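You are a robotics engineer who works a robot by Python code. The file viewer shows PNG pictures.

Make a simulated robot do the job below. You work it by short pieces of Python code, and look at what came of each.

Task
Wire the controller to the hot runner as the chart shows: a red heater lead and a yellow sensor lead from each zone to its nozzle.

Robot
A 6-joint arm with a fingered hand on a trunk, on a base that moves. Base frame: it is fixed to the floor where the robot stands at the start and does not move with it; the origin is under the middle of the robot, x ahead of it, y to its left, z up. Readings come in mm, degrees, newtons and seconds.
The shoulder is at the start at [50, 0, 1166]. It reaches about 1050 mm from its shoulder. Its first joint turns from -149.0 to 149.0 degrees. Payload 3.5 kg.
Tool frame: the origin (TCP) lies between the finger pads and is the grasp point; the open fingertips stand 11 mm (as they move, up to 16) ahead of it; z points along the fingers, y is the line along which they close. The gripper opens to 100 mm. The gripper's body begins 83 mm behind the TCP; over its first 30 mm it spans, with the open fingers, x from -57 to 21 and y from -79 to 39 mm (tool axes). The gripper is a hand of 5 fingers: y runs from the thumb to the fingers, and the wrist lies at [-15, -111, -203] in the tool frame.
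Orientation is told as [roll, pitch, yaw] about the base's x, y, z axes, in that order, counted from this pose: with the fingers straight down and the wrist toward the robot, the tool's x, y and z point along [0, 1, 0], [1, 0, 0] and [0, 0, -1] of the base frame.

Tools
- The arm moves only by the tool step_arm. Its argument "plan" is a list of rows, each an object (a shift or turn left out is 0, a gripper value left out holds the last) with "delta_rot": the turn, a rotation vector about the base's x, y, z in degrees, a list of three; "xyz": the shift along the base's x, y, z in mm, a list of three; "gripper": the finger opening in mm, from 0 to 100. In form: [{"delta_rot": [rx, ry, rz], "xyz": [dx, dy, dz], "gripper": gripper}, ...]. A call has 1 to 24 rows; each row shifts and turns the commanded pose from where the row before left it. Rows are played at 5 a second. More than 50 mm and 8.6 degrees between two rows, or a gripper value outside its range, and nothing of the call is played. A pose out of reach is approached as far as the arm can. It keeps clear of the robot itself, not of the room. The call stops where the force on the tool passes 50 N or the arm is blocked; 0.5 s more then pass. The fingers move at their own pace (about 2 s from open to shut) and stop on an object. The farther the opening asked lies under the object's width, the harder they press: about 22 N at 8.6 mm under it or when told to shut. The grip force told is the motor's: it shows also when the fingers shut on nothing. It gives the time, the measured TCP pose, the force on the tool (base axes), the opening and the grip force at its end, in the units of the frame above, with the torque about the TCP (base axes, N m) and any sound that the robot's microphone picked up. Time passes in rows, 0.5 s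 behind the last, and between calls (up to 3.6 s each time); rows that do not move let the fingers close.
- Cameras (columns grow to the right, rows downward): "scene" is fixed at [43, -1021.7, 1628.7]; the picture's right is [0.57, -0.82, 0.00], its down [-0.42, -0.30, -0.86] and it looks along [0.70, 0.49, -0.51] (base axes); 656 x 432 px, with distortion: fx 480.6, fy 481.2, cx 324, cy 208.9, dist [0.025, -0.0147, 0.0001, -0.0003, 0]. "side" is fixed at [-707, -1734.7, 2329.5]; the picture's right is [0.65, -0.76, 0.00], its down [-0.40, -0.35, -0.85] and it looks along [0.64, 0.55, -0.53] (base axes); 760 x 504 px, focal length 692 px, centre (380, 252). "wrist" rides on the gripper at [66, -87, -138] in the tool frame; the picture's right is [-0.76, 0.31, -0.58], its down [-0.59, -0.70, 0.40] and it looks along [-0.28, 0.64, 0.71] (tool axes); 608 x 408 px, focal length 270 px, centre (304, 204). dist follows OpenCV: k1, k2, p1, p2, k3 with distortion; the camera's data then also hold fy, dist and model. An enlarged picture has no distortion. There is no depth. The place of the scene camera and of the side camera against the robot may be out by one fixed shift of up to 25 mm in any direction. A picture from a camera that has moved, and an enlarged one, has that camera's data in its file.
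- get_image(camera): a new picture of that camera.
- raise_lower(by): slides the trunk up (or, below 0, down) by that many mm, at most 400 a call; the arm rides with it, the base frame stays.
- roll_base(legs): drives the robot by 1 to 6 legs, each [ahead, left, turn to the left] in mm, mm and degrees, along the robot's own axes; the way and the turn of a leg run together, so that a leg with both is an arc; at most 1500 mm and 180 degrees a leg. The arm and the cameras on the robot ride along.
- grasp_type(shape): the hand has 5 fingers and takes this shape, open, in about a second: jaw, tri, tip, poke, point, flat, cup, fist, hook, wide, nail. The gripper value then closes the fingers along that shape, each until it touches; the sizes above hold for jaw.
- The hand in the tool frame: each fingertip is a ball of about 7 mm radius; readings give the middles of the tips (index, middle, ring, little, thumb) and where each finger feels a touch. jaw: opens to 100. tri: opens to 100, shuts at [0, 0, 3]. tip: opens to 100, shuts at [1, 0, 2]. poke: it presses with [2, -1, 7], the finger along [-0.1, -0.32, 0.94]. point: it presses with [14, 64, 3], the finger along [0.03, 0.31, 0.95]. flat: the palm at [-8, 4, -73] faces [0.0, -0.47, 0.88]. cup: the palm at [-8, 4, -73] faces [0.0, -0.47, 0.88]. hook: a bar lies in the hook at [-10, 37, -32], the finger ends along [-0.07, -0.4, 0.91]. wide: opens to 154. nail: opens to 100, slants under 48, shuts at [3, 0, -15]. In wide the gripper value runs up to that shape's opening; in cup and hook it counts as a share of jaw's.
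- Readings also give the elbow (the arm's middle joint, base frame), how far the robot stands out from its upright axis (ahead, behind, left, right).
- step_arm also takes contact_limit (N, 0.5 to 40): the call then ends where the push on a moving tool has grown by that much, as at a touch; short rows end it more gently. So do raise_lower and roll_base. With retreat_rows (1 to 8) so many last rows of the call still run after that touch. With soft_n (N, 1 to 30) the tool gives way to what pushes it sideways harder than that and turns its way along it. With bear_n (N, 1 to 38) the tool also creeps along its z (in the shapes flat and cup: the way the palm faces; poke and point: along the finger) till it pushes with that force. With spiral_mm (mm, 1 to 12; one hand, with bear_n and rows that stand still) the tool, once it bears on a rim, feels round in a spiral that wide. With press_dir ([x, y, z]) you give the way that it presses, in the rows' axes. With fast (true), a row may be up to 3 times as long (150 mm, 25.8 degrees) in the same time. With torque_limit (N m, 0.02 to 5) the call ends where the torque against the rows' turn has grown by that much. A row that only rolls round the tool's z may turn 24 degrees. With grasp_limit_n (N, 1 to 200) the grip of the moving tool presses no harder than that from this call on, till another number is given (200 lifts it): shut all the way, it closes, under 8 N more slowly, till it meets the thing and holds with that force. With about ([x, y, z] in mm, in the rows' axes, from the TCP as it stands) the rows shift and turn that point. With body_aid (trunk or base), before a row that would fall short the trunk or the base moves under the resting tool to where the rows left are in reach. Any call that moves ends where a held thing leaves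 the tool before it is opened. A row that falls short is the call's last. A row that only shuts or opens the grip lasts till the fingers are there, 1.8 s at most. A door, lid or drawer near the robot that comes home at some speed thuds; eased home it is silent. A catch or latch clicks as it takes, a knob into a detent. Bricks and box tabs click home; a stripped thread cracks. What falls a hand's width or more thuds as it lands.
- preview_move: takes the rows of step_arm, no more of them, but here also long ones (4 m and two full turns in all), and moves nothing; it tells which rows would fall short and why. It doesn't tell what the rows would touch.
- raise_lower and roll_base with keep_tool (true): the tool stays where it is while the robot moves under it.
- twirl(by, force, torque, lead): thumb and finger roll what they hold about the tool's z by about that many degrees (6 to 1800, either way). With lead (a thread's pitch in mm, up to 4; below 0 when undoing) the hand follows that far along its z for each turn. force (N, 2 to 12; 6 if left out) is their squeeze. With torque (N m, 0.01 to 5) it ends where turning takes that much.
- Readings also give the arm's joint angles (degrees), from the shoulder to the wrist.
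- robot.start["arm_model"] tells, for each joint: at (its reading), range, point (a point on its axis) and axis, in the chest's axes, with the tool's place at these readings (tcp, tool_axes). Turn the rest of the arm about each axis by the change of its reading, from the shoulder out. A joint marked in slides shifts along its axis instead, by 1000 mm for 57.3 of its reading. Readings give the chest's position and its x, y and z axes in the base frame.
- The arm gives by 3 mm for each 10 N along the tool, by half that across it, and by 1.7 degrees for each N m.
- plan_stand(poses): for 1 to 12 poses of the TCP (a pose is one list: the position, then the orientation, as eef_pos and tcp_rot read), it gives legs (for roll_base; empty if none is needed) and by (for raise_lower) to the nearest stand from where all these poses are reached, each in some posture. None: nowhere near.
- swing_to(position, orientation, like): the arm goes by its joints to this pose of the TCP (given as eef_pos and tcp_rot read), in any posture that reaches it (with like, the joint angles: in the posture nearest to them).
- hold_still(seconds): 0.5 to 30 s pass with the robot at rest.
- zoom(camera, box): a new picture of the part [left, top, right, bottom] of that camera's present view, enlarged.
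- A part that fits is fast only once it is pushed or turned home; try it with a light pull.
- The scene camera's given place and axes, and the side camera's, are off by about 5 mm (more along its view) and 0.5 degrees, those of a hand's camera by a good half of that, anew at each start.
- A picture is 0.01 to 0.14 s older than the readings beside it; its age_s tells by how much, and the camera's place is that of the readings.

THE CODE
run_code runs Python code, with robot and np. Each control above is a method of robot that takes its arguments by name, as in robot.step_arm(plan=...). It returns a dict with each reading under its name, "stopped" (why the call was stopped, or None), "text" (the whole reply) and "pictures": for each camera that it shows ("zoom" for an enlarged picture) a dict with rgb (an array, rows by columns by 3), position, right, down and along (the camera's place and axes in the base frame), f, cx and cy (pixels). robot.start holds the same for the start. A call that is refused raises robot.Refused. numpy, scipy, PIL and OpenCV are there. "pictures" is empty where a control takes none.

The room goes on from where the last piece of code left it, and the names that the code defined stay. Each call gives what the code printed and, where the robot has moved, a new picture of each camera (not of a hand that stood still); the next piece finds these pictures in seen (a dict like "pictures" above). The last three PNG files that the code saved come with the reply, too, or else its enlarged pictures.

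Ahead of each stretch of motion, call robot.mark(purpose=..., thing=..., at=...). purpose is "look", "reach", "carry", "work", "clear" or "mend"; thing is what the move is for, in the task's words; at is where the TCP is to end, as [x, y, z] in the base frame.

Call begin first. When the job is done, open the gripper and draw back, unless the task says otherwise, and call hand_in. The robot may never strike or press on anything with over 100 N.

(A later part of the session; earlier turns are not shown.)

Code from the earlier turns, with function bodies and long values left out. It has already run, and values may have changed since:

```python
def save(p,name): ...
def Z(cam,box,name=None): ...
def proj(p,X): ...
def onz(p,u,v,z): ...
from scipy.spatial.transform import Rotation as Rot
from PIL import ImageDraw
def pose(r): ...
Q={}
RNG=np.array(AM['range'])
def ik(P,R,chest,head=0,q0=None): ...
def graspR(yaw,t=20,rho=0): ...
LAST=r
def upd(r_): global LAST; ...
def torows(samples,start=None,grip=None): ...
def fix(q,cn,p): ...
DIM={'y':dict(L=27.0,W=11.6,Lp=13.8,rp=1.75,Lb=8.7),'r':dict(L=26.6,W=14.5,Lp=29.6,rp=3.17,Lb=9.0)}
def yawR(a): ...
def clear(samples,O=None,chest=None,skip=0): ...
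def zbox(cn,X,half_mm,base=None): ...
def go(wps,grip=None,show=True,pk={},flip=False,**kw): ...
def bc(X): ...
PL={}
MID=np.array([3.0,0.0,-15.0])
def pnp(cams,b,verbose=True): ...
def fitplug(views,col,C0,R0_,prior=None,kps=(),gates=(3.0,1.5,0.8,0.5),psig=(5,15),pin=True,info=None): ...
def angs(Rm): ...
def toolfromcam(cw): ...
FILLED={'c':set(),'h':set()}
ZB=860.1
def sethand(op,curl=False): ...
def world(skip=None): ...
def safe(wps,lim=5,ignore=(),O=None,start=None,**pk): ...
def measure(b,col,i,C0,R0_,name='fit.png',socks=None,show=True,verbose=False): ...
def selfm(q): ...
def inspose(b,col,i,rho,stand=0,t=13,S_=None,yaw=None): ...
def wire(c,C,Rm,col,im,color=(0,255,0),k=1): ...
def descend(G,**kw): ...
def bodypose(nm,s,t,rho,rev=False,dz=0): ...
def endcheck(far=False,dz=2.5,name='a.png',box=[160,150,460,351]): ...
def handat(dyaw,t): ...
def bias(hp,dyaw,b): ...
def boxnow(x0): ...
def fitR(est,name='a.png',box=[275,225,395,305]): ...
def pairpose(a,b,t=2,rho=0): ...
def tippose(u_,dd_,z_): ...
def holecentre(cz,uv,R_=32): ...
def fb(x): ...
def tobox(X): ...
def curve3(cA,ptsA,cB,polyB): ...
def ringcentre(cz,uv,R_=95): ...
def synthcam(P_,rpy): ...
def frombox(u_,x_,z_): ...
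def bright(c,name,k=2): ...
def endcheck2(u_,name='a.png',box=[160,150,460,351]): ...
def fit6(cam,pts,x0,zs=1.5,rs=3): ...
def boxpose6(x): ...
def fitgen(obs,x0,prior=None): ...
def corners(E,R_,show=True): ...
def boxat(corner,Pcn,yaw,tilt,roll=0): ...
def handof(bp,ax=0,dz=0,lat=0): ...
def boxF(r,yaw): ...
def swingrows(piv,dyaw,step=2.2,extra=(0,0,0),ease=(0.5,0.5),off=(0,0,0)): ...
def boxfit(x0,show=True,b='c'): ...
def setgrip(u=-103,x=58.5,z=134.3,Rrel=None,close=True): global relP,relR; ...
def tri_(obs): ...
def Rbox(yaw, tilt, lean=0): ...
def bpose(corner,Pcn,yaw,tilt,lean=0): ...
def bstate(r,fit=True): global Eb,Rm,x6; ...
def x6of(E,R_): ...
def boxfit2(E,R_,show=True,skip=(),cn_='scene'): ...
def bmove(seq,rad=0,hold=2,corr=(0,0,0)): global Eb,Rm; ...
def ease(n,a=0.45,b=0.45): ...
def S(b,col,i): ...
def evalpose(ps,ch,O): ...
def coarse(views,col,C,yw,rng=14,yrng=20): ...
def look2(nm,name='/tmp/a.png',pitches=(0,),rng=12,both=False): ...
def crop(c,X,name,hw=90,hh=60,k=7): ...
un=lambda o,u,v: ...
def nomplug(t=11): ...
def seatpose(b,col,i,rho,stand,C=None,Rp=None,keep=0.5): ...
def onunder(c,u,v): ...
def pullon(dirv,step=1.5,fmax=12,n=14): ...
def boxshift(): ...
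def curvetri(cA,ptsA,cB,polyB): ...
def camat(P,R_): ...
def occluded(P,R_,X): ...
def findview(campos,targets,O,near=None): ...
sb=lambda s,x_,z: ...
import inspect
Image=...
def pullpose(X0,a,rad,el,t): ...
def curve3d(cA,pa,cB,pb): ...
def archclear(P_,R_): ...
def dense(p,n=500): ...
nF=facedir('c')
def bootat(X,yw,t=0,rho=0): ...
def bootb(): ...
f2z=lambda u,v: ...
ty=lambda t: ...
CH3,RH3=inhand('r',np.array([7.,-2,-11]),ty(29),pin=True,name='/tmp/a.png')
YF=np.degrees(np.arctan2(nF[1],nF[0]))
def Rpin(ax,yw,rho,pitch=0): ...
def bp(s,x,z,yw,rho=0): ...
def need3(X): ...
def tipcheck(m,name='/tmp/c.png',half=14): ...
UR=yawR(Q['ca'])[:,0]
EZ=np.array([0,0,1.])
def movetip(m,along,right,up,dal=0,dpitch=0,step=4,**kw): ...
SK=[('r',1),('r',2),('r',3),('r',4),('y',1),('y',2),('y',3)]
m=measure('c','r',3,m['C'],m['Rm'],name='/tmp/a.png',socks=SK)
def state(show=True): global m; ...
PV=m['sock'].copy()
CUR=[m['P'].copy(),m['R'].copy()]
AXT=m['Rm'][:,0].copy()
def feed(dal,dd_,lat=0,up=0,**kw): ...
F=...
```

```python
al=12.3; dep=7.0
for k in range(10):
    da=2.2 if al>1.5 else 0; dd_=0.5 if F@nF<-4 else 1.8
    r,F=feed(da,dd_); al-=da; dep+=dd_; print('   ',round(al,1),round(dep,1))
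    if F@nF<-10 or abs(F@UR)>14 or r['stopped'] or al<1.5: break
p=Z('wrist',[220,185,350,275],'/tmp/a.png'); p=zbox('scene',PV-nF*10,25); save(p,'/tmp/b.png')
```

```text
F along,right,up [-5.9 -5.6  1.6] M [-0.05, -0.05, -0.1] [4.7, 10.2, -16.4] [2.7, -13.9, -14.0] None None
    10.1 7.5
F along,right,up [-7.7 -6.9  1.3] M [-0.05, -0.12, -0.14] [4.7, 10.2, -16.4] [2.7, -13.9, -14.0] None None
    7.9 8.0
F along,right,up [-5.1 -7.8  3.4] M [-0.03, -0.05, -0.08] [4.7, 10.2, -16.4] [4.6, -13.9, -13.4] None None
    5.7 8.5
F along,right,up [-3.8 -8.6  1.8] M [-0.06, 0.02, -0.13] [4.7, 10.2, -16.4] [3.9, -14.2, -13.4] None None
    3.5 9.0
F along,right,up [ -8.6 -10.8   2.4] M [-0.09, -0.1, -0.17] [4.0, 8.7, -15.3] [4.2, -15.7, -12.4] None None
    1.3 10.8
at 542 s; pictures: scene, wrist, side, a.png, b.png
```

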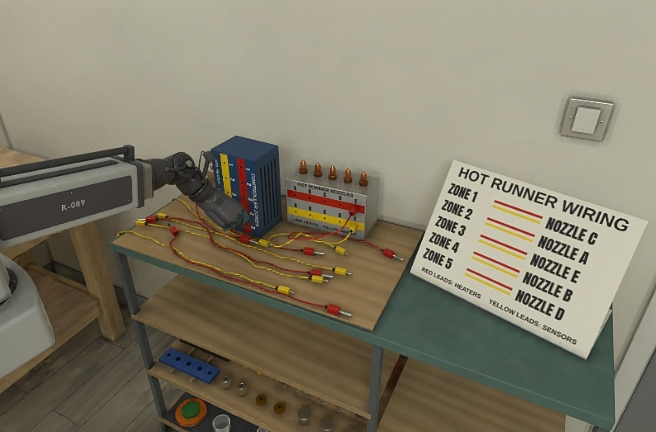

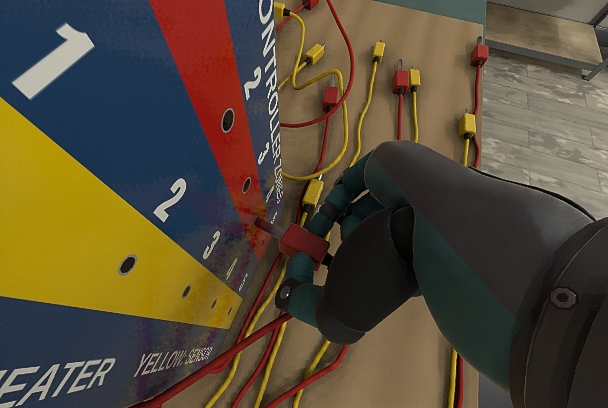

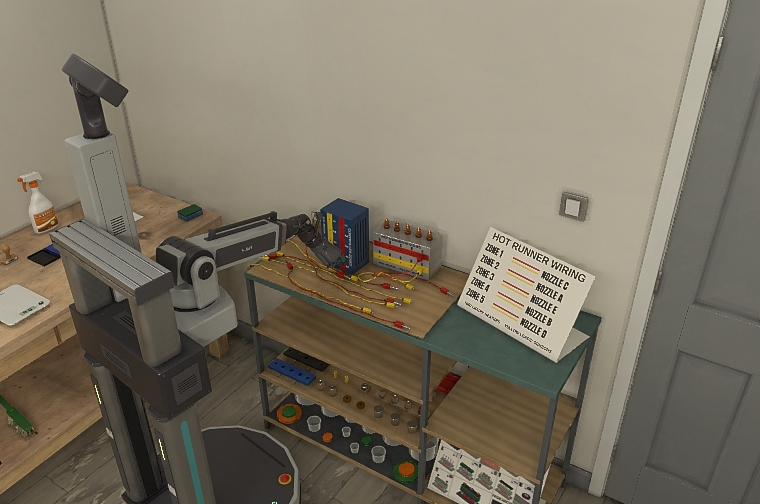

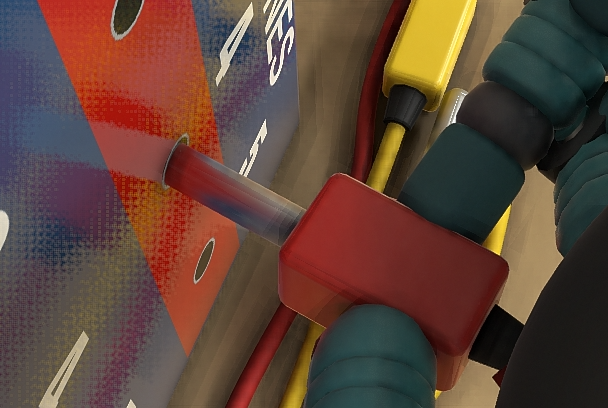

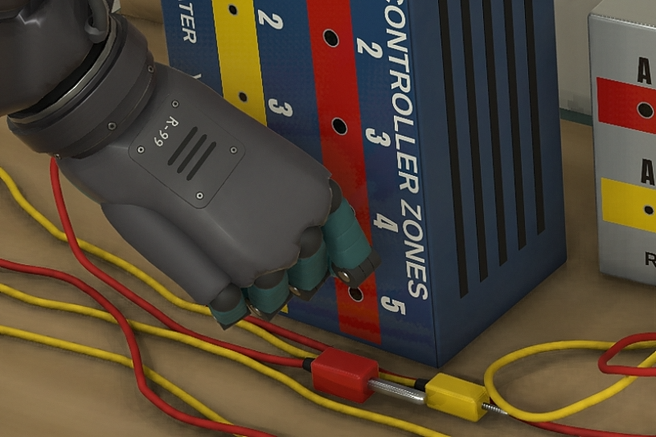

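```python
def trueslant(name='/tmp/a.png'):
    w0=robot.get_image(camera='wrist')['pictures']['wrist']; c0=fix(Q,'wrist',w0); ks=[('r',1),('r',2),('r',4),('y',1),('y',2),('y',3)]
    cams={k:fix(Q,'wrist',zbox('wrist',S('c',*k),12,w0)) for k in ks}; Tf,obs=pnp(cams,'c',verbose=False); sock=Tf(S('c','r',3))
    c=fix(Q,'wrist',Z('wrist',[215,185,350,275])); Pc,Rc=toolfromcam(c0); res=[]
    for al_ in (0,4,8):
      for dp in (DEP-3,DEP+3):
        R0p=yawR(YF-al_)@Rot.from_euler('x',ROLL,degrees=True).as_matrix(); C0=sock-R0p[:,0]*(43.5-dp); inf={}
        pr=lambda C_,Rq:list(np.cross(sock-C_,Rq[:,0])/0.15)+[Rq[2,0]/0.03]
        C2,Rp,n=fitplug([c],'r',C0,R0p,prior=pr,psig=(6,8),info=inf,gates=(2,1.2,0.7,0.4),pin=False); res.append((inf['cost']-0.2*n[0][0],C2,Rp,n,inf))
    _,C2,Rp,n,inf=min(res,key=lambda t:t[0]); A=Rp[:,0]
    print('depth',round(43.5-np.linalg.norm(sock-C2),1),'slant right,up',np.degrees([A@UR,A[2]]).round(1),n,round(inf['cost'],1),'in hand',(Rc.T@(C2-Pc)).round(1),angs(Rc.T@Rp).round(1))
    im=Image.fromarray(np.asarray(c['rgb'])); wire(c,C2,Rp,'r',im); dr=ImageDraw.Draw(im); dr.line([tuple(proj(c,sock+nF*20)),tuple(proj(c,sock-nF*60))],fill=(255,255,0)); im.save(name); return C2,Rp,sock
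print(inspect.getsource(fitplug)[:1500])
Rw=CUR[1]@RH3; ROLL=float(np.degrees(np.arctan2(Rw[2,1],Rw[2,2]))); DEP=8; print(ROLL)
C2,Rp,sock=trueslant()
```

```text
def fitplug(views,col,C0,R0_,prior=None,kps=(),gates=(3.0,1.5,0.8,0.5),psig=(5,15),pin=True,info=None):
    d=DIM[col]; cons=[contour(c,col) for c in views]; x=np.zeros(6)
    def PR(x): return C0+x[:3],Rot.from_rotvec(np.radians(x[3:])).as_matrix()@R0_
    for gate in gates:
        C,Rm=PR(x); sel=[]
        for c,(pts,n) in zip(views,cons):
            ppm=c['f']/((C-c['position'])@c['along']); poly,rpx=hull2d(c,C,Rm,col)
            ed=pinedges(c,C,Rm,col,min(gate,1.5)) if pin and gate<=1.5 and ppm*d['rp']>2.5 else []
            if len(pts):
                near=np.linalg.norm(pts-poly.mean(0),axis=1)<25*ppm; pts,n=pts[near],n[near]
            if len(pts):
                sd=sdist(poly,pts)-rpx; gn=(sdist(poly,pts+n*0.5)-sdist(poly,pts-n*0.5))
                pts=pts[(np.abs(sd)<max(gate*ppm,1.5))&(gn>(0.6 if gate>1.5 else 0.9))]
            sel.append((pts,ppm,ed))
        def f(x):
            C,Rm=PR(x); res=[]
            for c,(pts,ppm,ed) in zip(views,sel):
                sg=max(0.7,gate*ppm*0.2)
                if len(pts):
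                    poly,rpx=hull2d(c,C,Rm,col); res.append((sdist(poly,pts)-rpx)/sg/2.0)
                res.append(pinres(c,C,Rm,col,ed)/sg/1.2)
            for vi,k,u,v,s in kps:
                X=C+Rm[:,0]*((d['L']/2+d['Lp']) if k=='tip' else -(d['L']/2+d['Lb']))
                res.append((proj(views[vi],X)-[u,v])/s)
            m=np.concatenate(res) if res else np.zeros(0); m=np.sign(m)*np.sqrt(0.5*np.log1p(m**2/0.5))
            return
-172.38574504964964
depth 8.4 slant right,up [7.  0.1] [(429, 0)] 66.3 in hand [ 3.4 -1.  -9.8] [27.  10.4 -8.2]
at 542 s; pictures: a.png
```

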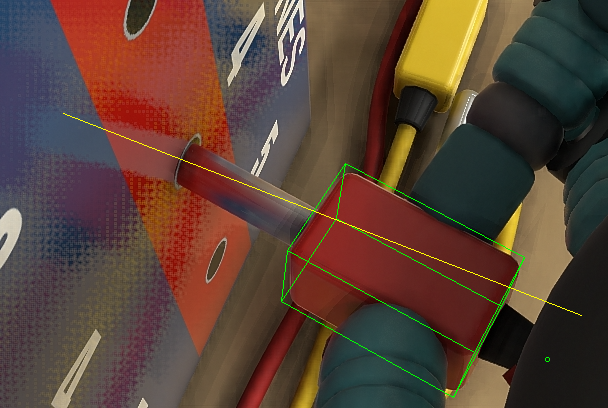

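```python
AXT=CUR[1].T@nF
for k in range(4):
    r,F=feed(2.0,0.3 if F@nF<-6 else 1.2)
    AXT=CUR[1].T@nF
    if F@nF<-11 or abs(F@UR)>16.5 or r['stopped']: break
DEP=10; C2,Rp,sock=trueslant()
```

```text
F along,right,up [ -9.9 -11.5   3.2] M [-0.11, -0.1, -0.19] [4.0, 8.7, -15.3] [4.9, -15.4, -13.2] None None
F along,right,up [ -9.6 -12.1   3.9] M [-0.09, -0.12, -0.18] [4.0, 8.7, -15.3] [4.9, -15.4, -13.2] None None
F along,right,up [ -7.5 -13.2   2.1] M [-0.08, -0.06, -0.17] [4.0, 8.7, -15.3] [4.9, -15.4, -13.2] None None
F along,right,up [ -6.6 -12.6   1.9] M [-0.06, -0.06, -0.19] [4.0, 8.7, -15.3] [5.5, -14.5, -13.4] None None
depth 11.6 slant right,up [2.6 0. ] [(419, 0)] 71.1 in hand [  4.   -1.9 -10. ] [25.7 14.3 -9.5]
at 544 s; pictures: scene, wrist, side, a.png
```

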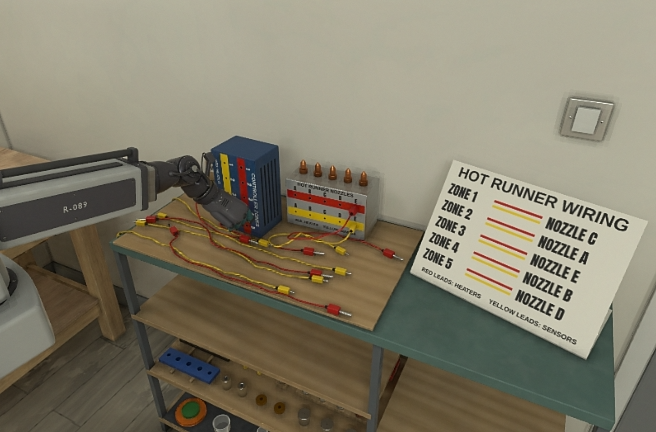

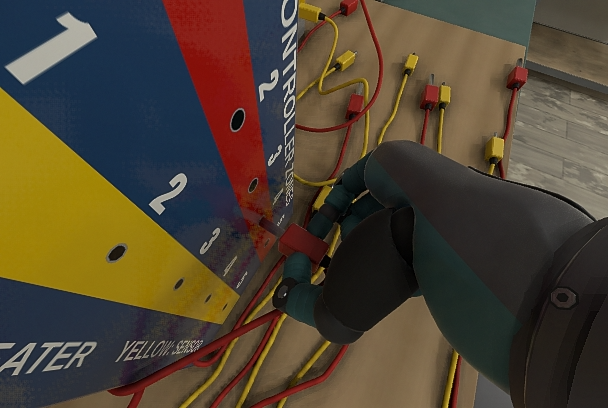

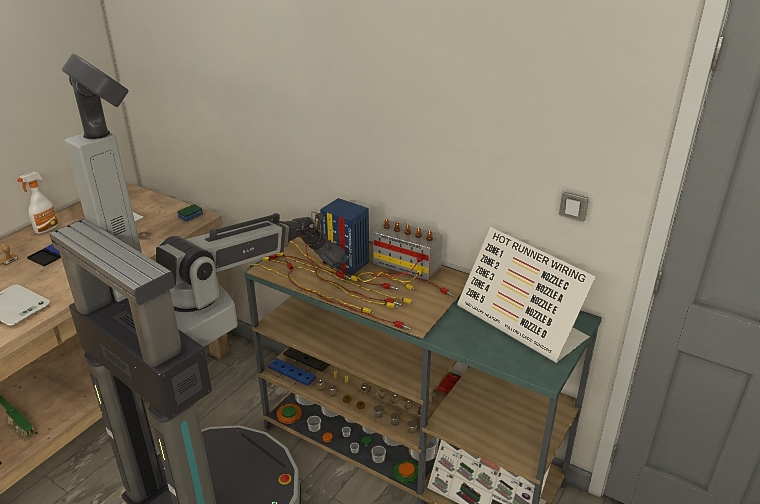

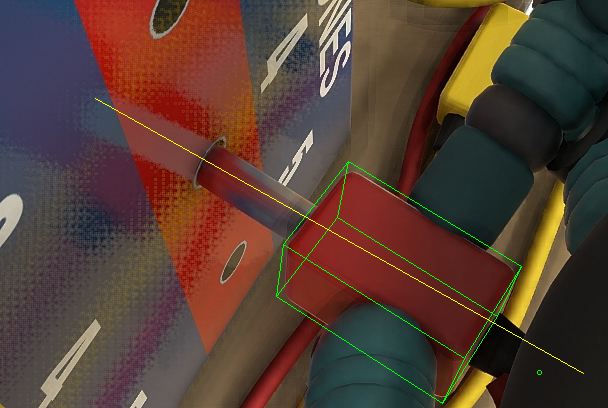

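```python
dep=11.6
for k in range(12):
    r,F=feed(0,2.0); dep+=2; print('   ',dep)
    if F@nF<-17 or r['stopped'] or r.get('heard') or dep>31: break
DEP=min(dep,27)-2; C2,Rp,sock=trueslant()
```

```text
F along,right,up [ -9.5 -13.5   2.7] M [-0.08, -0.11, -0.14] [4.0, 8.7, -15.3] [5.5, -14.5, -13.4] None None
    13.6
F along,right,up [-6.7 -9.5  2.4] M [-0.02, -0.11, -0.07] [4.0, 8.7, -15.3] [4.2, -15.5, -13.2] None None
    15.6
F along,right,up [-8.6 -9.3  1.2] M [-0.04, -0.08, -0.05] [4.0, 8.7, -15.3] [4.2, -15.5, -13.2] None None
    17.6
F along,right,up [-9.5 -8.   0.3] M [-0.05, -0.13, -0.07] [4.0, 8.7, -15.3] [4.2, -15.5, -13.2] None None
    19.6
F along,right,up [-14.8  -7.4  -1. ] M [0.0, -0.19, -0.14] [4.0, 8.7, -15.3] [3.5, -14.8, -13.2] None None
    21.6
F along,right,up [-14.9  -6.4  -0.3] M [-0.03, -0.18, -0.14] [4.0, 8.7, -15.3] [3.5, -14.8, -13.2] None None
    23.6
F along,right,up [-7.4 -3.8  1.8] M [-0.01, -0.1, -0.08] [4.0, 8.7, -15.3] [3.5, -14.8, -13.2] None None
    25.6
F along,right,up [-9.6 -3.5 -0.6] M [-0.04, -0.12, -0.07] [4.0, 8.7, -15.3] [3.5, -14.8, -13.2] None None
    27.6
F along,right,up [-10.8  -3.3  -0.1] M [0.0, -0.16, -0.07] [4.0, 8.7, -15.3] [3.5, -14.8, -13.2] None None
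    29.6
F along,right,up [-9.6 -3.4 -1.4] M [0.0, -0.11, -0.13] [4.0, 8.7, -15.3] [3.5, -14.8, -13.2] snap None
    31.6
depth 28.6 slant right,up [-1.1 -0.2] [(329, 0)] 35.2 in hand [  3.2  -2.1 -10.9] [ 27.1  10.5 -10.3]
at 549 s; pictures: scene, wrist, side, a.png
```

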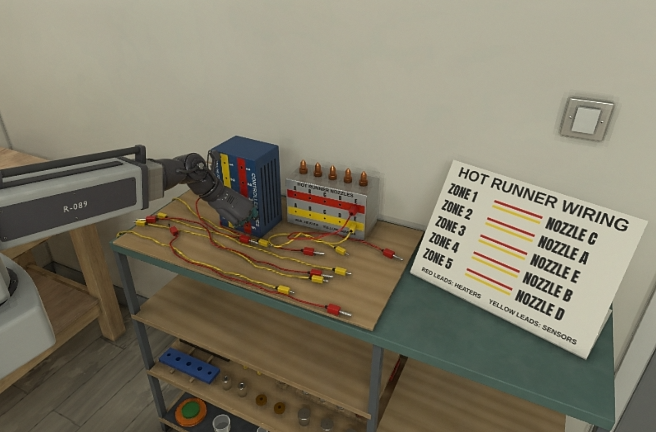

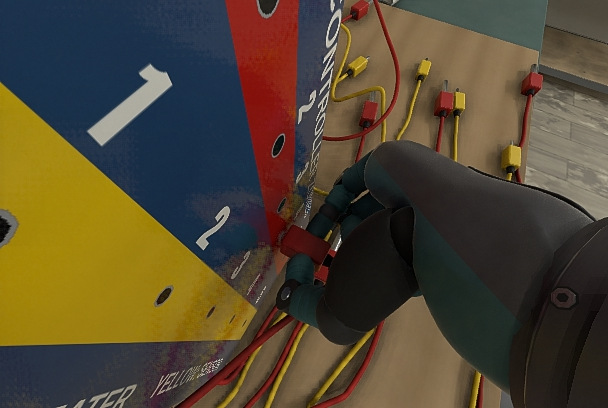

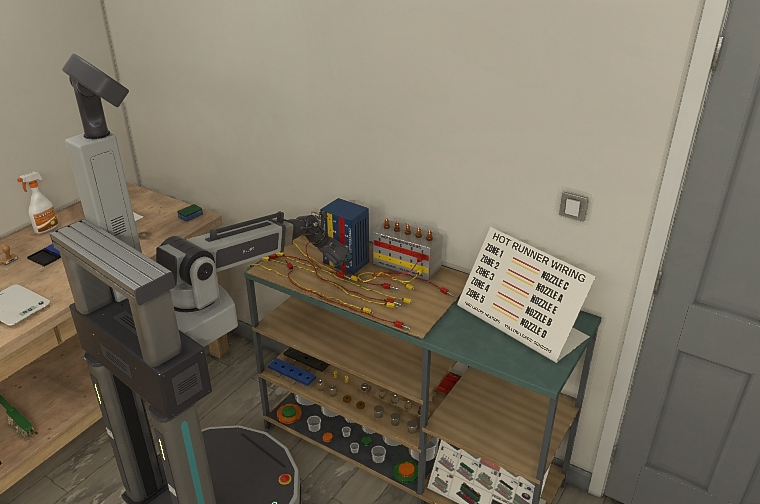

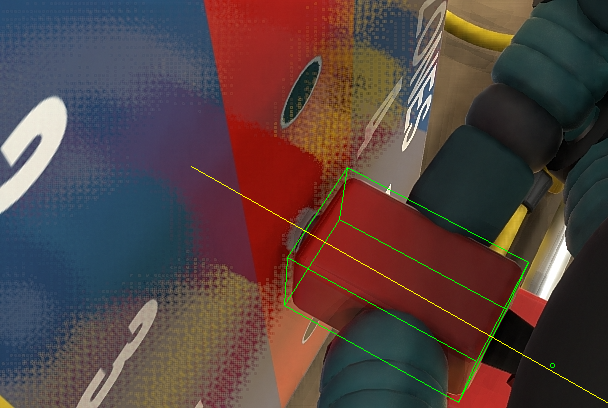

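```python
r,F=feed(0,1.5)
r,F=feed(-3,-7.0)
DEP=28; C2,Rp,sock=trueslant()
r,F=feed(0,2.0)
FILLED['c'].add(('r',3))
robot.mark(purpose='clear',thing='red heater plug in zone 4',at=[745,-215,1000])
r=upd(robot.step_arm(plan=[{'gripper':24}])); print(r['force'])
P0_,R0_=pose(LAST); sethand(24)
W=[(P0_+[0,0,16]-nF*6,R0_),(P0_+[0,0,55]-nF*45,Rot.from_rotvec([0,0,-0.15]).as_matrix()@R0_)]
safe(W,vmax=18,blend=8,lim=0,ignore=('cr3',)); r=go(W,pk=dict(vmax=18,blend=8))
p=Z('scene',[100,150,420,340],'/tmp/b.png'); p=zbox('wrist',S('c','r',3)-nF*15,45); save(p,'/tmp/c.png')
```

```text
F along,right,up [-8.1 -2.8  1.4] M [0.03, -0.08, -0.08] [4.0, 8.7, -15.3] [3.5, -14.8, -13.2] None None
F along,right,up [ 5.7 -1.4 -0.2] M [0.01, 0.05, 0.06] [4.0, 8.7, -15.3] [5.1, -15.2, -13.3] None None
depth 29.9 slant right,up [-0.1  1.9] [(266, 0)] 20.7 in hand [  4.3  -1.9 -10.2] [26.   7.7 -7.8]
F along,right,up [ 2.  -0.4  0.7] M [0.06, 0.01, 0.01] [4.0, 8.7, -15.3] [3.9, -15.1, -14.5] None None
[0.3, 0.1, 0.9]
rows 6 [(3, 3, np.float64(-0.3)), (4, 3, np.float64(-0.7)), (5, 3, np.float64(-1.0))] {'cr3': (6.0, 0, 3), 'cr3b': (12.0, 0, 3)}
Traceback (most recent call last):
  File "code275", line 10, in <module>
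    safe(W,vmax=18,blend=8,lim=0,ignore=('cr3',)); r=go(W,pk=dict(vmax=18,blend=8))
    ~~~~^^^^^^^^^^^^^^^^^^^^^^^^^^^^^^^^^^^^^^^^^
  File "code79", line 5, in safe
    assert not bad and all(v[0]>lim for k,v in cl.items() if not any(k.startswith(g) for g in ignore))
           ^^^^^^^^^^^^^^^^^^^^^^^^^^^^^^^^^^^^^^^^^^^^^^^^^^^^^^^^^^^^^^^^^^^^^^^^^^^^^^^^^^^^^^^^^^^
AssertionError
at 553 s; pictures: scene, wrist, side, a.png
```

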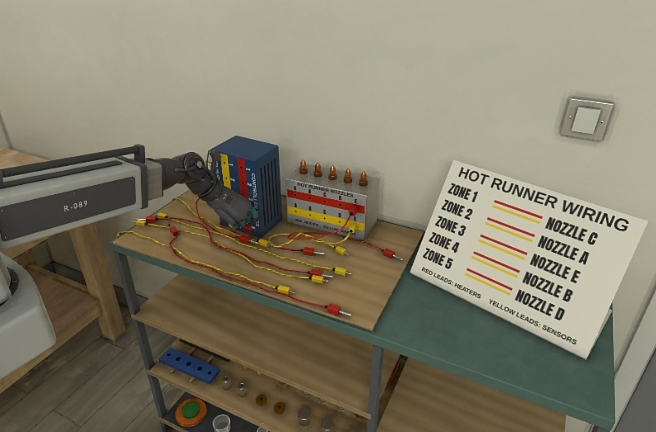

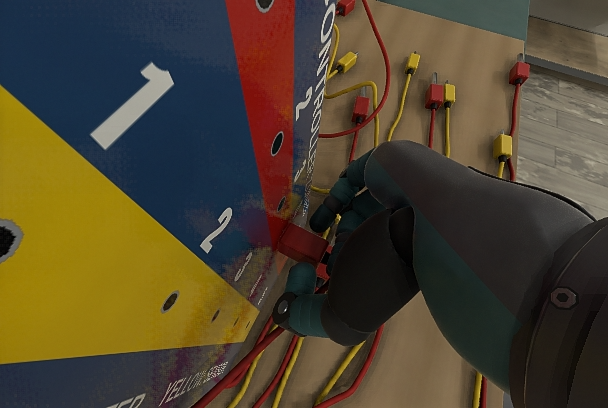

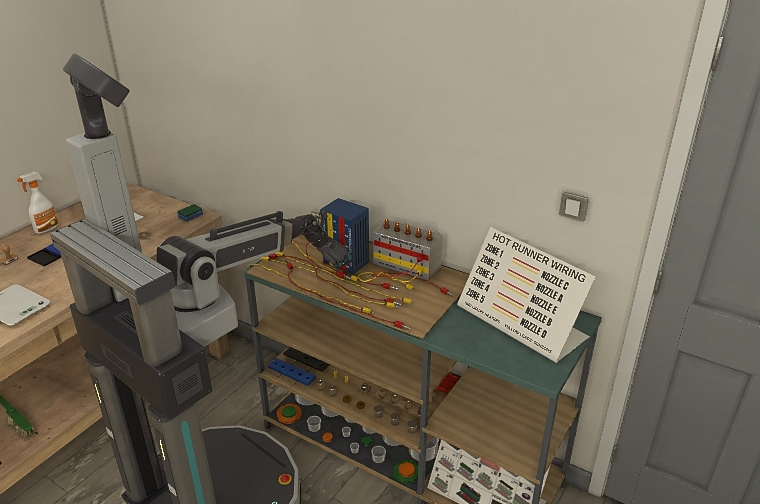

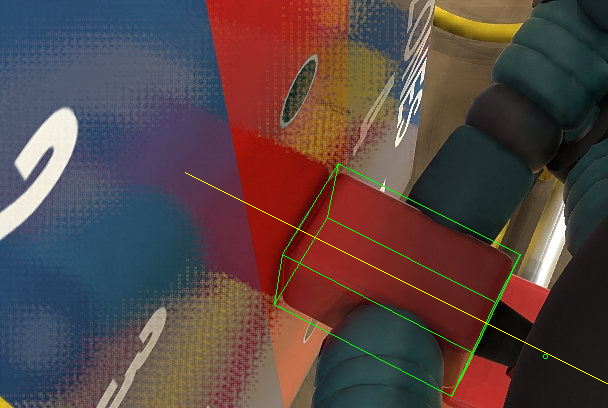

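```python
W=[(P0_+[0,0,18]-nF*5,R0_),(P0_+[-22,12,58],graspR(5,20,8)),(np.array([765,-70,1000.]),graspR(45,12,0)),(np.array([770,-10,985.]),graspR(80,12,0))]
safe(W,vmax=30,blend=10,lim=0,ignore=('cr3',))
robot.mark(purpose='reach',thing='left plug of a yellow sensor lead',at=[770,60,870])
r=go(W,pk=dict(vmax=30,blend=10))
sc=fix(Q,'scene',Z('scene',[100,160,260,265],'/tmp/a.png')); sc2=fix(Q,'scene',Z('scene',[230,195,410,315],'/tmp/b.png')); p=Z('wrist',[0,120,430,408],'/tmp/c.png')
```

```text
rows 15 [(7, 3, np.float64(-0.4)), (8, 3, np.float64(-0.7)), (9, 3, np.float64(-0.9)), (10, 3, np.float64(-1.1)), (11, 3, np.float64(-1.1)), (12, 3, np.float64(-1.0)), (13, 3, np.float64(-0.9)), (14, 3, np.float64(-0.8))] {'cr3': (13.2, 0, 3)}
Traceback (most recent call last):
  File "code276", line 2, in <module>
    safe(W,vmax=30,blend=10,lim=0,ignore=('cr3',))
    ~~~~^^^^^^^^^^^^^^^^^^^^^^^^^^^^^^^^^^^^^^^^^^
  File "code79", line 5, in safe
    assert not bad and all(v[0]>lim for k,v in cl.items() if not any(k.startswith(g) for g in ignore))
           ^^^^^^^^^^^^^^^^^^^^^^^^^^^^^^^^^^^^^^^^^^^^^^^^^^^^^^^^^^^^^^^^^^^^^^^^^^^^^^^^^^^^^^^^^^^
AssertionError
at 553 s; pictures: none, as the robot has not moved
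```

```python
W=[(P0_+[0,0,18]-nF*5,R0_),(P0_+[-18,0,55],graspR(4,20,10)),(P0_+[-48,-10,95],graspR(0,10,8))]
safe(W,vmax=26,blend=10,lim=0,ignore=('cr3',))
robot.mark(purpose='clear',thing='red heater plug in zone 4',at=[float(x) for x in W[-1][0]])
r=go(W,pk=dict(vmax=26,blend=10))
sc=fix(Q,'scene',Z('scene',[100,175,235,265],'/tmp/a.png')); sc2=fix(Q,'scene',Z('scene',[230,195,410,315],'/tmp/b.png')); p=Z('side',[245,225,385,320],'/tmp/c.png')
```

```text
rows 6 [] {'cr3': (13.4, 0, 3)}
stopped: None | t: 554.5 | eef_pos: [781.7, -219.6, 1016.5] | tcp_rot: [10.0, 8.1, -89.5] | force: [-0.2, -1.1, 1.0] | moment: [0.01, 0.0, 0.01] | grip_width: 24.4 | grasp_force: 0.1 | fingertips: [[3.0, 20.1, -14.1], [-8.6, -11.8, -31.5], [-22.7, -16.5, -41.1], [-33.2, -15.9, -49.6], [1.4, -20.1, -15.0]] | joint angles: [-5.4, 91.4, 0.0, 2.7, -29.7, -85.8, 99.8] | joints allow a turn about the tool's z of: [60.0, -20.0]
at 554 s; pictures: scene, wrist, side, a.png, b.png, c.png
```

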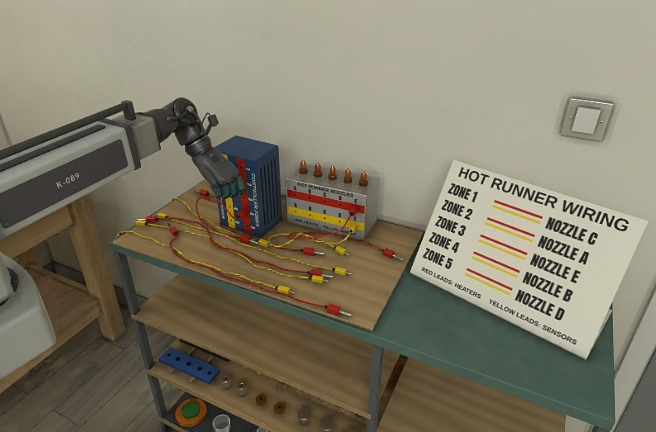

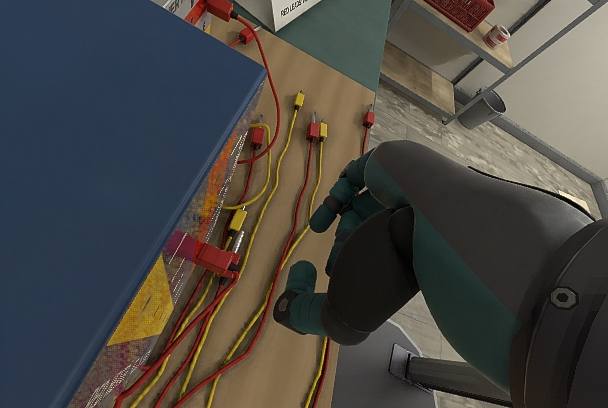

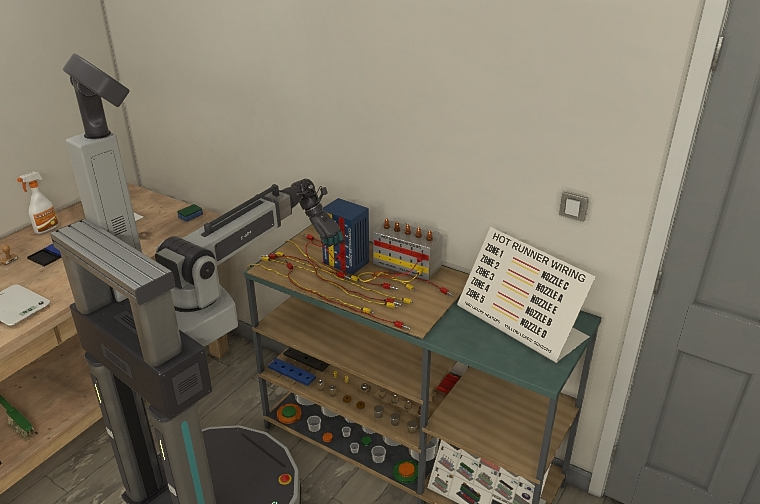

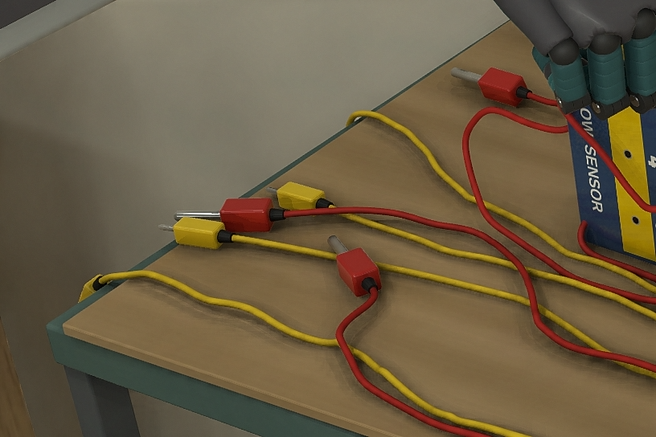

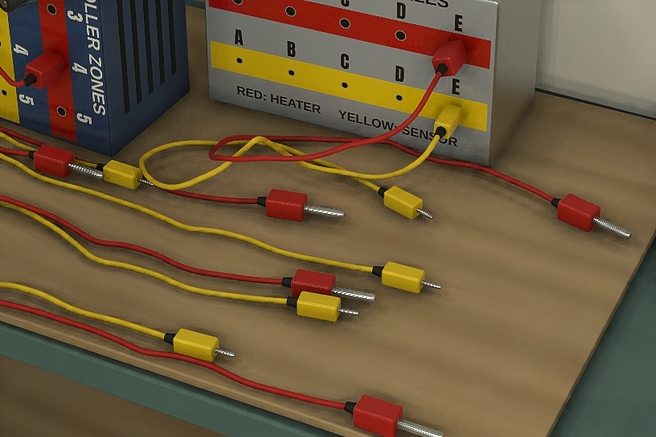

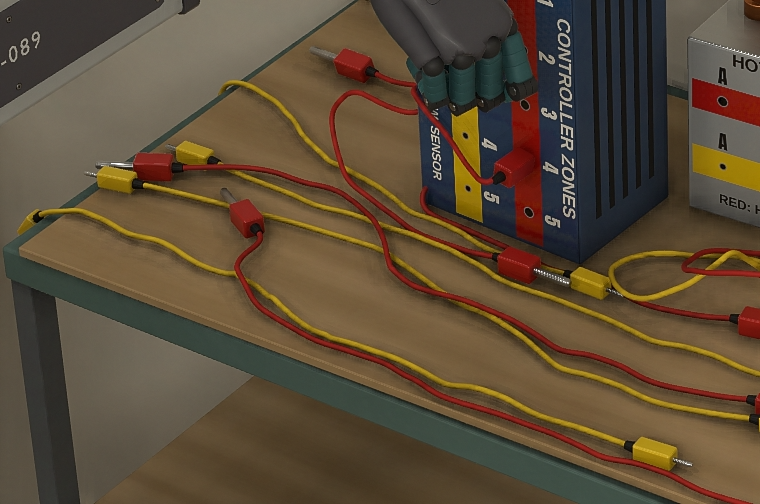

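```python
def est(c,nm,ub,vb,uc,vc):
    z=ZB+DIM[nm[1]]['W']/2; Xb=onz(c,ub,vb,z); Xc=onz(c,uc,vc,z); yw=float(np.degrees(np.arctan2(*(Xc-Xb)[1::-1]))); d_,l_=bc(Xc)[:2]; return nm,(d_,l_,yw)
E1=dict([est(sc,'Ly3',328,204,301,195),est(sc,'Lr2',280,214,246,213),est(sc,'Ly2',228,238,199,232),est(sc,'Lr1',373,290,358,270)])
E2=dict([est(sc2,'Rr3',30,155,55,159),est(sc2,'Ry4',100,167,123,174),est(sc2,'Rr4',260,201,287,204),est(sc2,'Ry5',380,189,403,202),est(sc2,'Rr5',555,202,579,212),est(sc2,'Ry3',376,270,403,278),est(sc2,'Rr2',284,280,313,284),est(sc2,'Ry2',290,302,318,306),est(sc2,'Ry1',168,338,197,345),est(sc2,'Rr1',348,407,378,415)])
fitR(E1,'/tmp/a.png',box=[105,195,195,255]); fitR(E2,'/tmp/b.png',box=[230,205,410,325])
```

```text
Ly3 [760.9  53.6 866.6] [146.  47.] 100.7 [(98, 19)]
Lr2 [729.3  63.6 868.1] [117.  32.] 126.4 [(150, 1)]
Ly2 [701.7  72.5 866.6] [91. 19.] 110.9 [(139, 2)]
Lr1 [727.  -39.6 868.1] [ 99. 134.] 71.1 [(145, 31)]
Rr3 [ 812.3 -229.3  868.1] [155. 334.] -80.8 [(151, 21)]
Ry4 [ 830.  -281.4  866.6] [164. 388.] -83.1 [(138, 20)]
Rr4 [ 868.3 -405.3  868.1] [183. 517.] -70.9 [(183, 37)]
Ry5 [ 921.5 -471.3  866.6] [226. 590.] -97.0 [(149, 23)]
Rr5 [ 982.4 -582.7  868.1] [270. 709.] -94.5 [(172, 37)]
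Ry3 [ 849.  -519.2  866.6] [147. 626.] -77.7 [(176, 24)]
Rr2 [ 804.1 -476.   868.1] [109. 577.] -71.4 [(119, 37)]
Ry2 [ 790.8 -489.9  866.6] [ 94. 589.] -70.2 [(185, 24)]
Ry1 [ 713.1 -447.5  866.6] [ 24. 535.] -76.6 [(181, 24)]
Rr1 [ 725.  -582.9  868.1] [ 15. 671.] -80.1 [(210, 37)]
at 554 s; pictures: a.png, b.png
```

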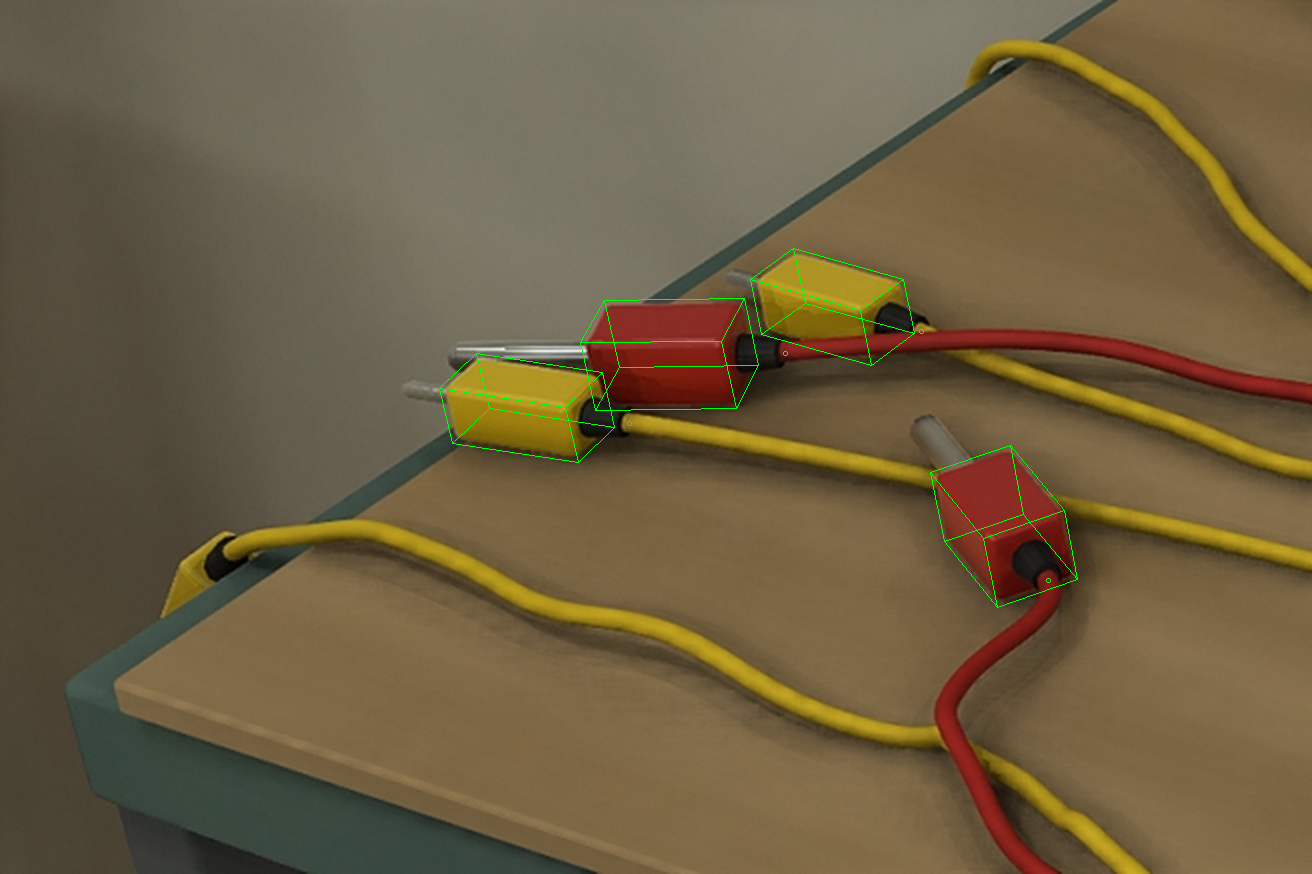

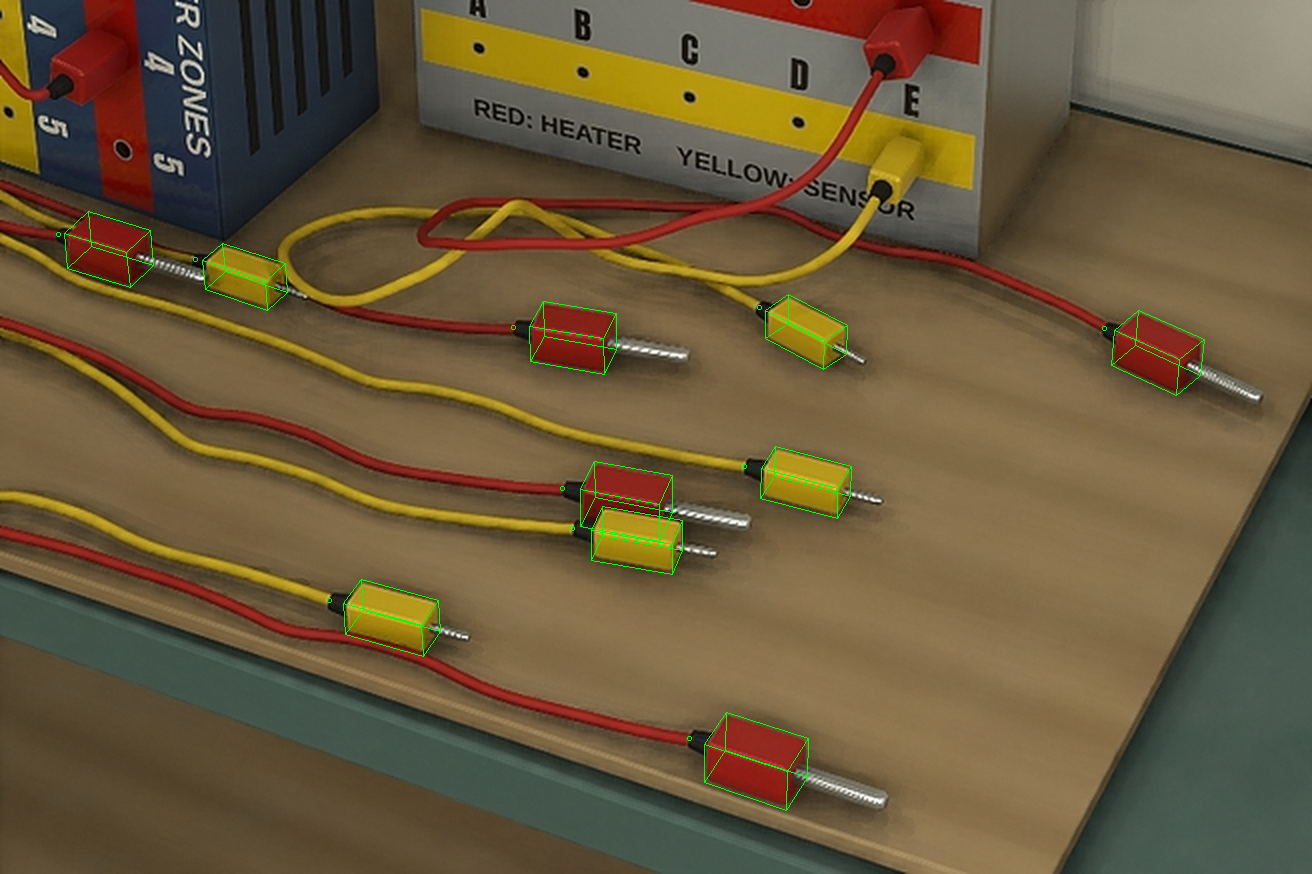

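```python
PL['Lr4']=(np.array([928,57,868.]),96.)
def wld(skip=None,add=(),noboard=False):
    F0={k:set(v) for k,v in FILLED.items()}
    for b,col,i in add: FILLED[b].add((col,i))
    O=world(skip)
    for k in F0: FILLED[k]=F0[k]
    if noboard: del O['board']
    return O
def mincl(ps,O,ch=None): return min([(v[0],k,v[2]) for k,v in clear(ps,O,chest=ch).items()]+[(40,'',0)])
sethand(11,True); ch0=np.array([240,-380,1214.]); added=[]
for i in (3,0,1,2):
    O=wld(add=added); print('socket',i)
    for t in (12,20):
        print(' t',t,[(rho,mincl([inspose('h','y',i,rho,s_,t) for s_ in (0,15,45)],O,ch0)) for rho in (-5,5,15,22,30,38)])
    added.append(('h','y',i))
sethand(20); O=wld('Ry4',noboard=True)
for t in (-10,-20,-28):
    print('Ry4',t,[(rho,mincl([bodypose('Ry4',0,t,rho)],O,ch0)) for rho in (0,8,16)])
```

```text
socket 3
 t 12 [(-5, (1.7, 'hr4', 4)), (5, (-4.6, 'hr4', 11)), (15, (-15.6, 'hr4', 11)), (22, (-16.1, 'hr4', 11)), (30, (-13.7, 'hr4', 11)), (38, (-13.1, 'hy4', 4))]
 t 20 [(-5, (1.7, 'hr4', 4)), (5, (-3.9, 'hr4', 4)), (15, (-13.1, 'hr4b', 11)), (22, (-15.5, 'hr4b', 11)), (30, (-10.3, 'hr4b', 11)), (38, (-13.6, 'hy4', 4))]
socket 0
 t 12 [(-5, (-77.8, 'c', 15)), (5, (-58.4, 'c', 15)), (15, (-44.8, 'c', 15)), (22, (-28.7, 'c', 15)), (30, (-1.3, 'c', 15)), (38, (8.3, 'h', 3))]
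 t 20 [(-5, (-68.3, 'c', 16)), (5, (-58.0, 'c', 15)), (15, (-54.3, 'c', 15)), (22, (-34.0, 'c', 15)), (30, (-5.9, 'c', 15)), (38, (8.3, 'h', 3))]
socket 1
 t 12 [(-5, (-77.8, 'c', 15)), (5, (-48.9, 'c', 15)), (15, (-13.3, 'c', 15)), (22, (8.3, 'h', 3)), (30, (8.3, 'h', 3)), (38, (8.3, 'h', 3))]
 t 20 [(-5, (-59.6, 'c', 15)), (5, (-47.1, 'c', 15)), (15, (-14.5, 'c', 15)), (22, (8.3, 'h', 3)), (30, (8.3, 'h', 3)), (38, (8.3, 'h', 3))]
socket 2
 t 12 [(-5, (-35.6, 'c', 15)), (5, (-4.2, 'c', 15)), (15, (2.9, 'hy3', 6)), (22, (-1.6, 'hy3', 3)), (30, (-6.7, 'hy3', 4)), (38, (-13.1, 'hy3', 4))]
 t 20 [(-5, (-32.1, 'c', 15)), (5, (-2.5, 'hy1', 1)), (15, (2.4, 'hy3', 3)), (22, (-2.2, 'hy3', 3)), (30, (-7.6, 'hy3', 4)), (38, (-13.6, 'hy3', 4))]
Ry4 -10 [(0, (-16.8, 'c', 15)), (8, (-16.2, 'c', 15)), (16, (-15.6, 'c', 15))]
Ry4 -20 [(0, (-5.5, 'h', 15)), (8, (2.8, 'c', 9)), (16, (4.6, 'Rr3p', 3))]
Ry4 -28 [(0, (-12.2, 'h', 15)), (8, (4.8, 'Rr3p', 3)), (16, (4.6, 'Rr3p', 3))]
at 554 s; pictures: none, as the robot has not moved
```

```python
def jm(ps,ch):
    out=[]
    for p_,R_ in ps:
        q=ik(p_,R_,np.array(ch,float),0); out.append(min(min(min(q[j]-RNG[j][0],RNG[j][1]-q[j]) for j in (0,1,4,5,6)),5*min(q[3],19-q[3]),selfm(q)))
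    return int(min(out))
def rawpose(X,yw,t,rho): R_=graspR(yw,t,rho); return np.array(X,float)-R_@MID,R_
sets={'Ly3':[bodypose('Ly3',0,12,0),rawpose([760,50,1000],100,12,0)],'Ly2':[bodypose('Ly2',0,12,0)],'Lr2':[bodypose('Lr2',0,12,0)],'Lr1':[bodypose('Lr1',0,12,0),rawpose([727,-40,980],71,12,0)],'Ly1':[rawpose([648,95,845],100,-50,0)],
 'mid':[rawpose([760,-150,1050],60,12,0),rawpose([790,-330,1050],30,12,0)],
 'hA':[inspose('h','y',0,30,s_) for s_ in (0,45)],'hD':[inspose('h','y',3,0,s_) for s_ in (0,45)],'hDr':[inspose('h','r',3,0,s_) for s_ in (0,50)],
 'Ry4':[bodypose('Ry4',0,-20,8),rawpose([845,-420,867],-83,12,5)],'Rr4':[bodypose('Rr4',0,12,5)],'Z4y':[inspose('c','y',3,0,s_,30) for s_ in (0,20)],'Z2r':[inspose('c','r',1,0,s_,12) for s_ in (0,50)],'Ly4':[rawpose([840,40,867],100,28,0)]}
print(list(sets))
for x in (160,220,280):
    for y in (-330,-420,-500):
        print((x,y),[jm(v,(x,y,1214)) for v in sets.values()])
```

```text
['Ly3', 'Ly2', 'Lr2', 'Lr1', 'Ly1', 'mid', 'hA', 'hD', 'hDr', 'Ry4', 'Rr4', 'Z4y', 'Z2r', 'Ly4']
(160, -330) [18, 16, 25, 0, 30, -4, 36, 33, 36, -3, 6, 22, 19, 34]
(160, -420) [34, 33, 36, 16, 21, 6, 34, 32, 34, -34, 0, 30, 18, 35]
(160, -500) [37, 37, 37, 33, 1, 14, 28, 27, 30, -35, -6, 27, 15, 29]
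(220, -330) [4, 4, 11, -13, 27, -19, 28, 31, 27, -3, 5, 8, 3, 26]
(220, -420) [22, 21, 26, 4, 23, -10, 31, 33, 29, -33, -1, 23, 16, 34]
(220, -500) [36, 36, 36, 22, 7, 0, 37, 38, 34, -35, -7, 24, 12, 35]
(280, -330) [-8, -7, -1, -25, 23, -34, 11, 15, 10, -3, 5, -4, -11, 12]
(280, -420) [10, 11, 15, -6, 19, -25, 14, 16, 12, -32, -2, 11, 3, 26]
(280, -500) [28, 30, 32, 12, 12, -14, 21, 22, 17, -33, -33, 20, 10, 34]
at 554 s; pictures: none, as the robot has not moved
```

```python
for ch_ in ((160,-185,1214),(160,-330,1214),(280,-200,1214),(280,-330,1214)):
    for nm,ps in (('Ry4',bodypose('Ry4',0,-22,10)),('Ry4b',rawpose([845,-420,867],-83,12,8)),('Rr4',bodypose('Rr4',0,12,8)),('Ry3',bodypose('Ry3',0,12,8)),('Rr1',bodypose('Rr1',0,12,8)),('Rr5',bodypose('Rr5',0,12,8))):
        q=ik(*ps,np.array(ch_,float),0); print(ch_,nm,q.round(),round(selfm(q)))
```

```text
(160, -185, 1214) Ry4 [  11.   78.    0.   14.    9. -111.  154.] 4
(160, -185, 1214) Ry4b [  13.   78.    0.   15.  -19. -102.  164.] 13
(160, -185, 1214) Rr4 [ 11.  78.   0.  15. -23. -99. 155.] 16
(160, -185, 1214) Ry3 [ 20.  79.   0.  17. -24. -99. 153.] 16
(160, -185, 1214) Rr1 [ 29.  77.   0.  12. -26. -95. 148.] 20
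(160, -185, 1214) Rr5 [  22.   81.    0.   26.  -18. -106.  166.] 9
(160, -330, 1214) Ry4 [  -0.   78.    0.   14.   15. -108.  165.] 7
(160, -330, 1214) Ry4b [   2.   78.    0.   14.  -14. -105.  176.] 10
(160, -330, 1214) Rr4 [  -1.   78.    0.   15.  -19. -103.  166.] 12
(160, -330, 1214) Ry3 [   9.   78.    0.   15.  -20. -102.  163.] 13
(160, -330, 1214) Rr1 [ 17.  76.   0.   9. -22. -98. 159.] 17
(160, -330, 1214) Rr5 [  13.   80.    0.   24.  -15. -108.  175.] 7
(280, -200, 1214) Ry4 [  12.   76.    0.    8.    8. -109.  152.] 6
(280, -200, 1214) Ry4b [  14.   76.    0.    9.  -20. -100.  164.] 15
(280, -200, 1214) Rr4 [ 12.  76.   0.   9. -23. -97. 156.] 18
(280, -200, 1214) Ry3 [ 23.  77.   0.  10. -25. -96. 152.] 19
(280, -200, 1214) Rr1 [ 34.  75.   0.   6. -27. -91. 145.] 24
(280, -200, 1214) Rr5 [  24.   79.    0.   20.  -19. -104.  165.] 11
(280, -330, 1214) Ry4 [  -1.   76.    0.    7.   15. -106.  165.] 9
(280, -330, 1214) Ry4b [   2.   75.    0.    8.  -14. -103.  176.] 12
(280, -330, 1214) Rr4 [  -1.   76.    0.    8.  -19. -101.  167.] 14
(280, -330, 1214) Ry3 [ 11.  76.   0.   8. -21. -99. 162.] 16
(280, -330, 1214) Rr1 [ 21.  73.   0.   3. -23. -94. 156.] 21
(280, -330, 1214) Rr5 [  15.   79.    0.   17.  -15. -106.  173.] 9
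at 554 s; pictures: none, as the robot has not moved
```

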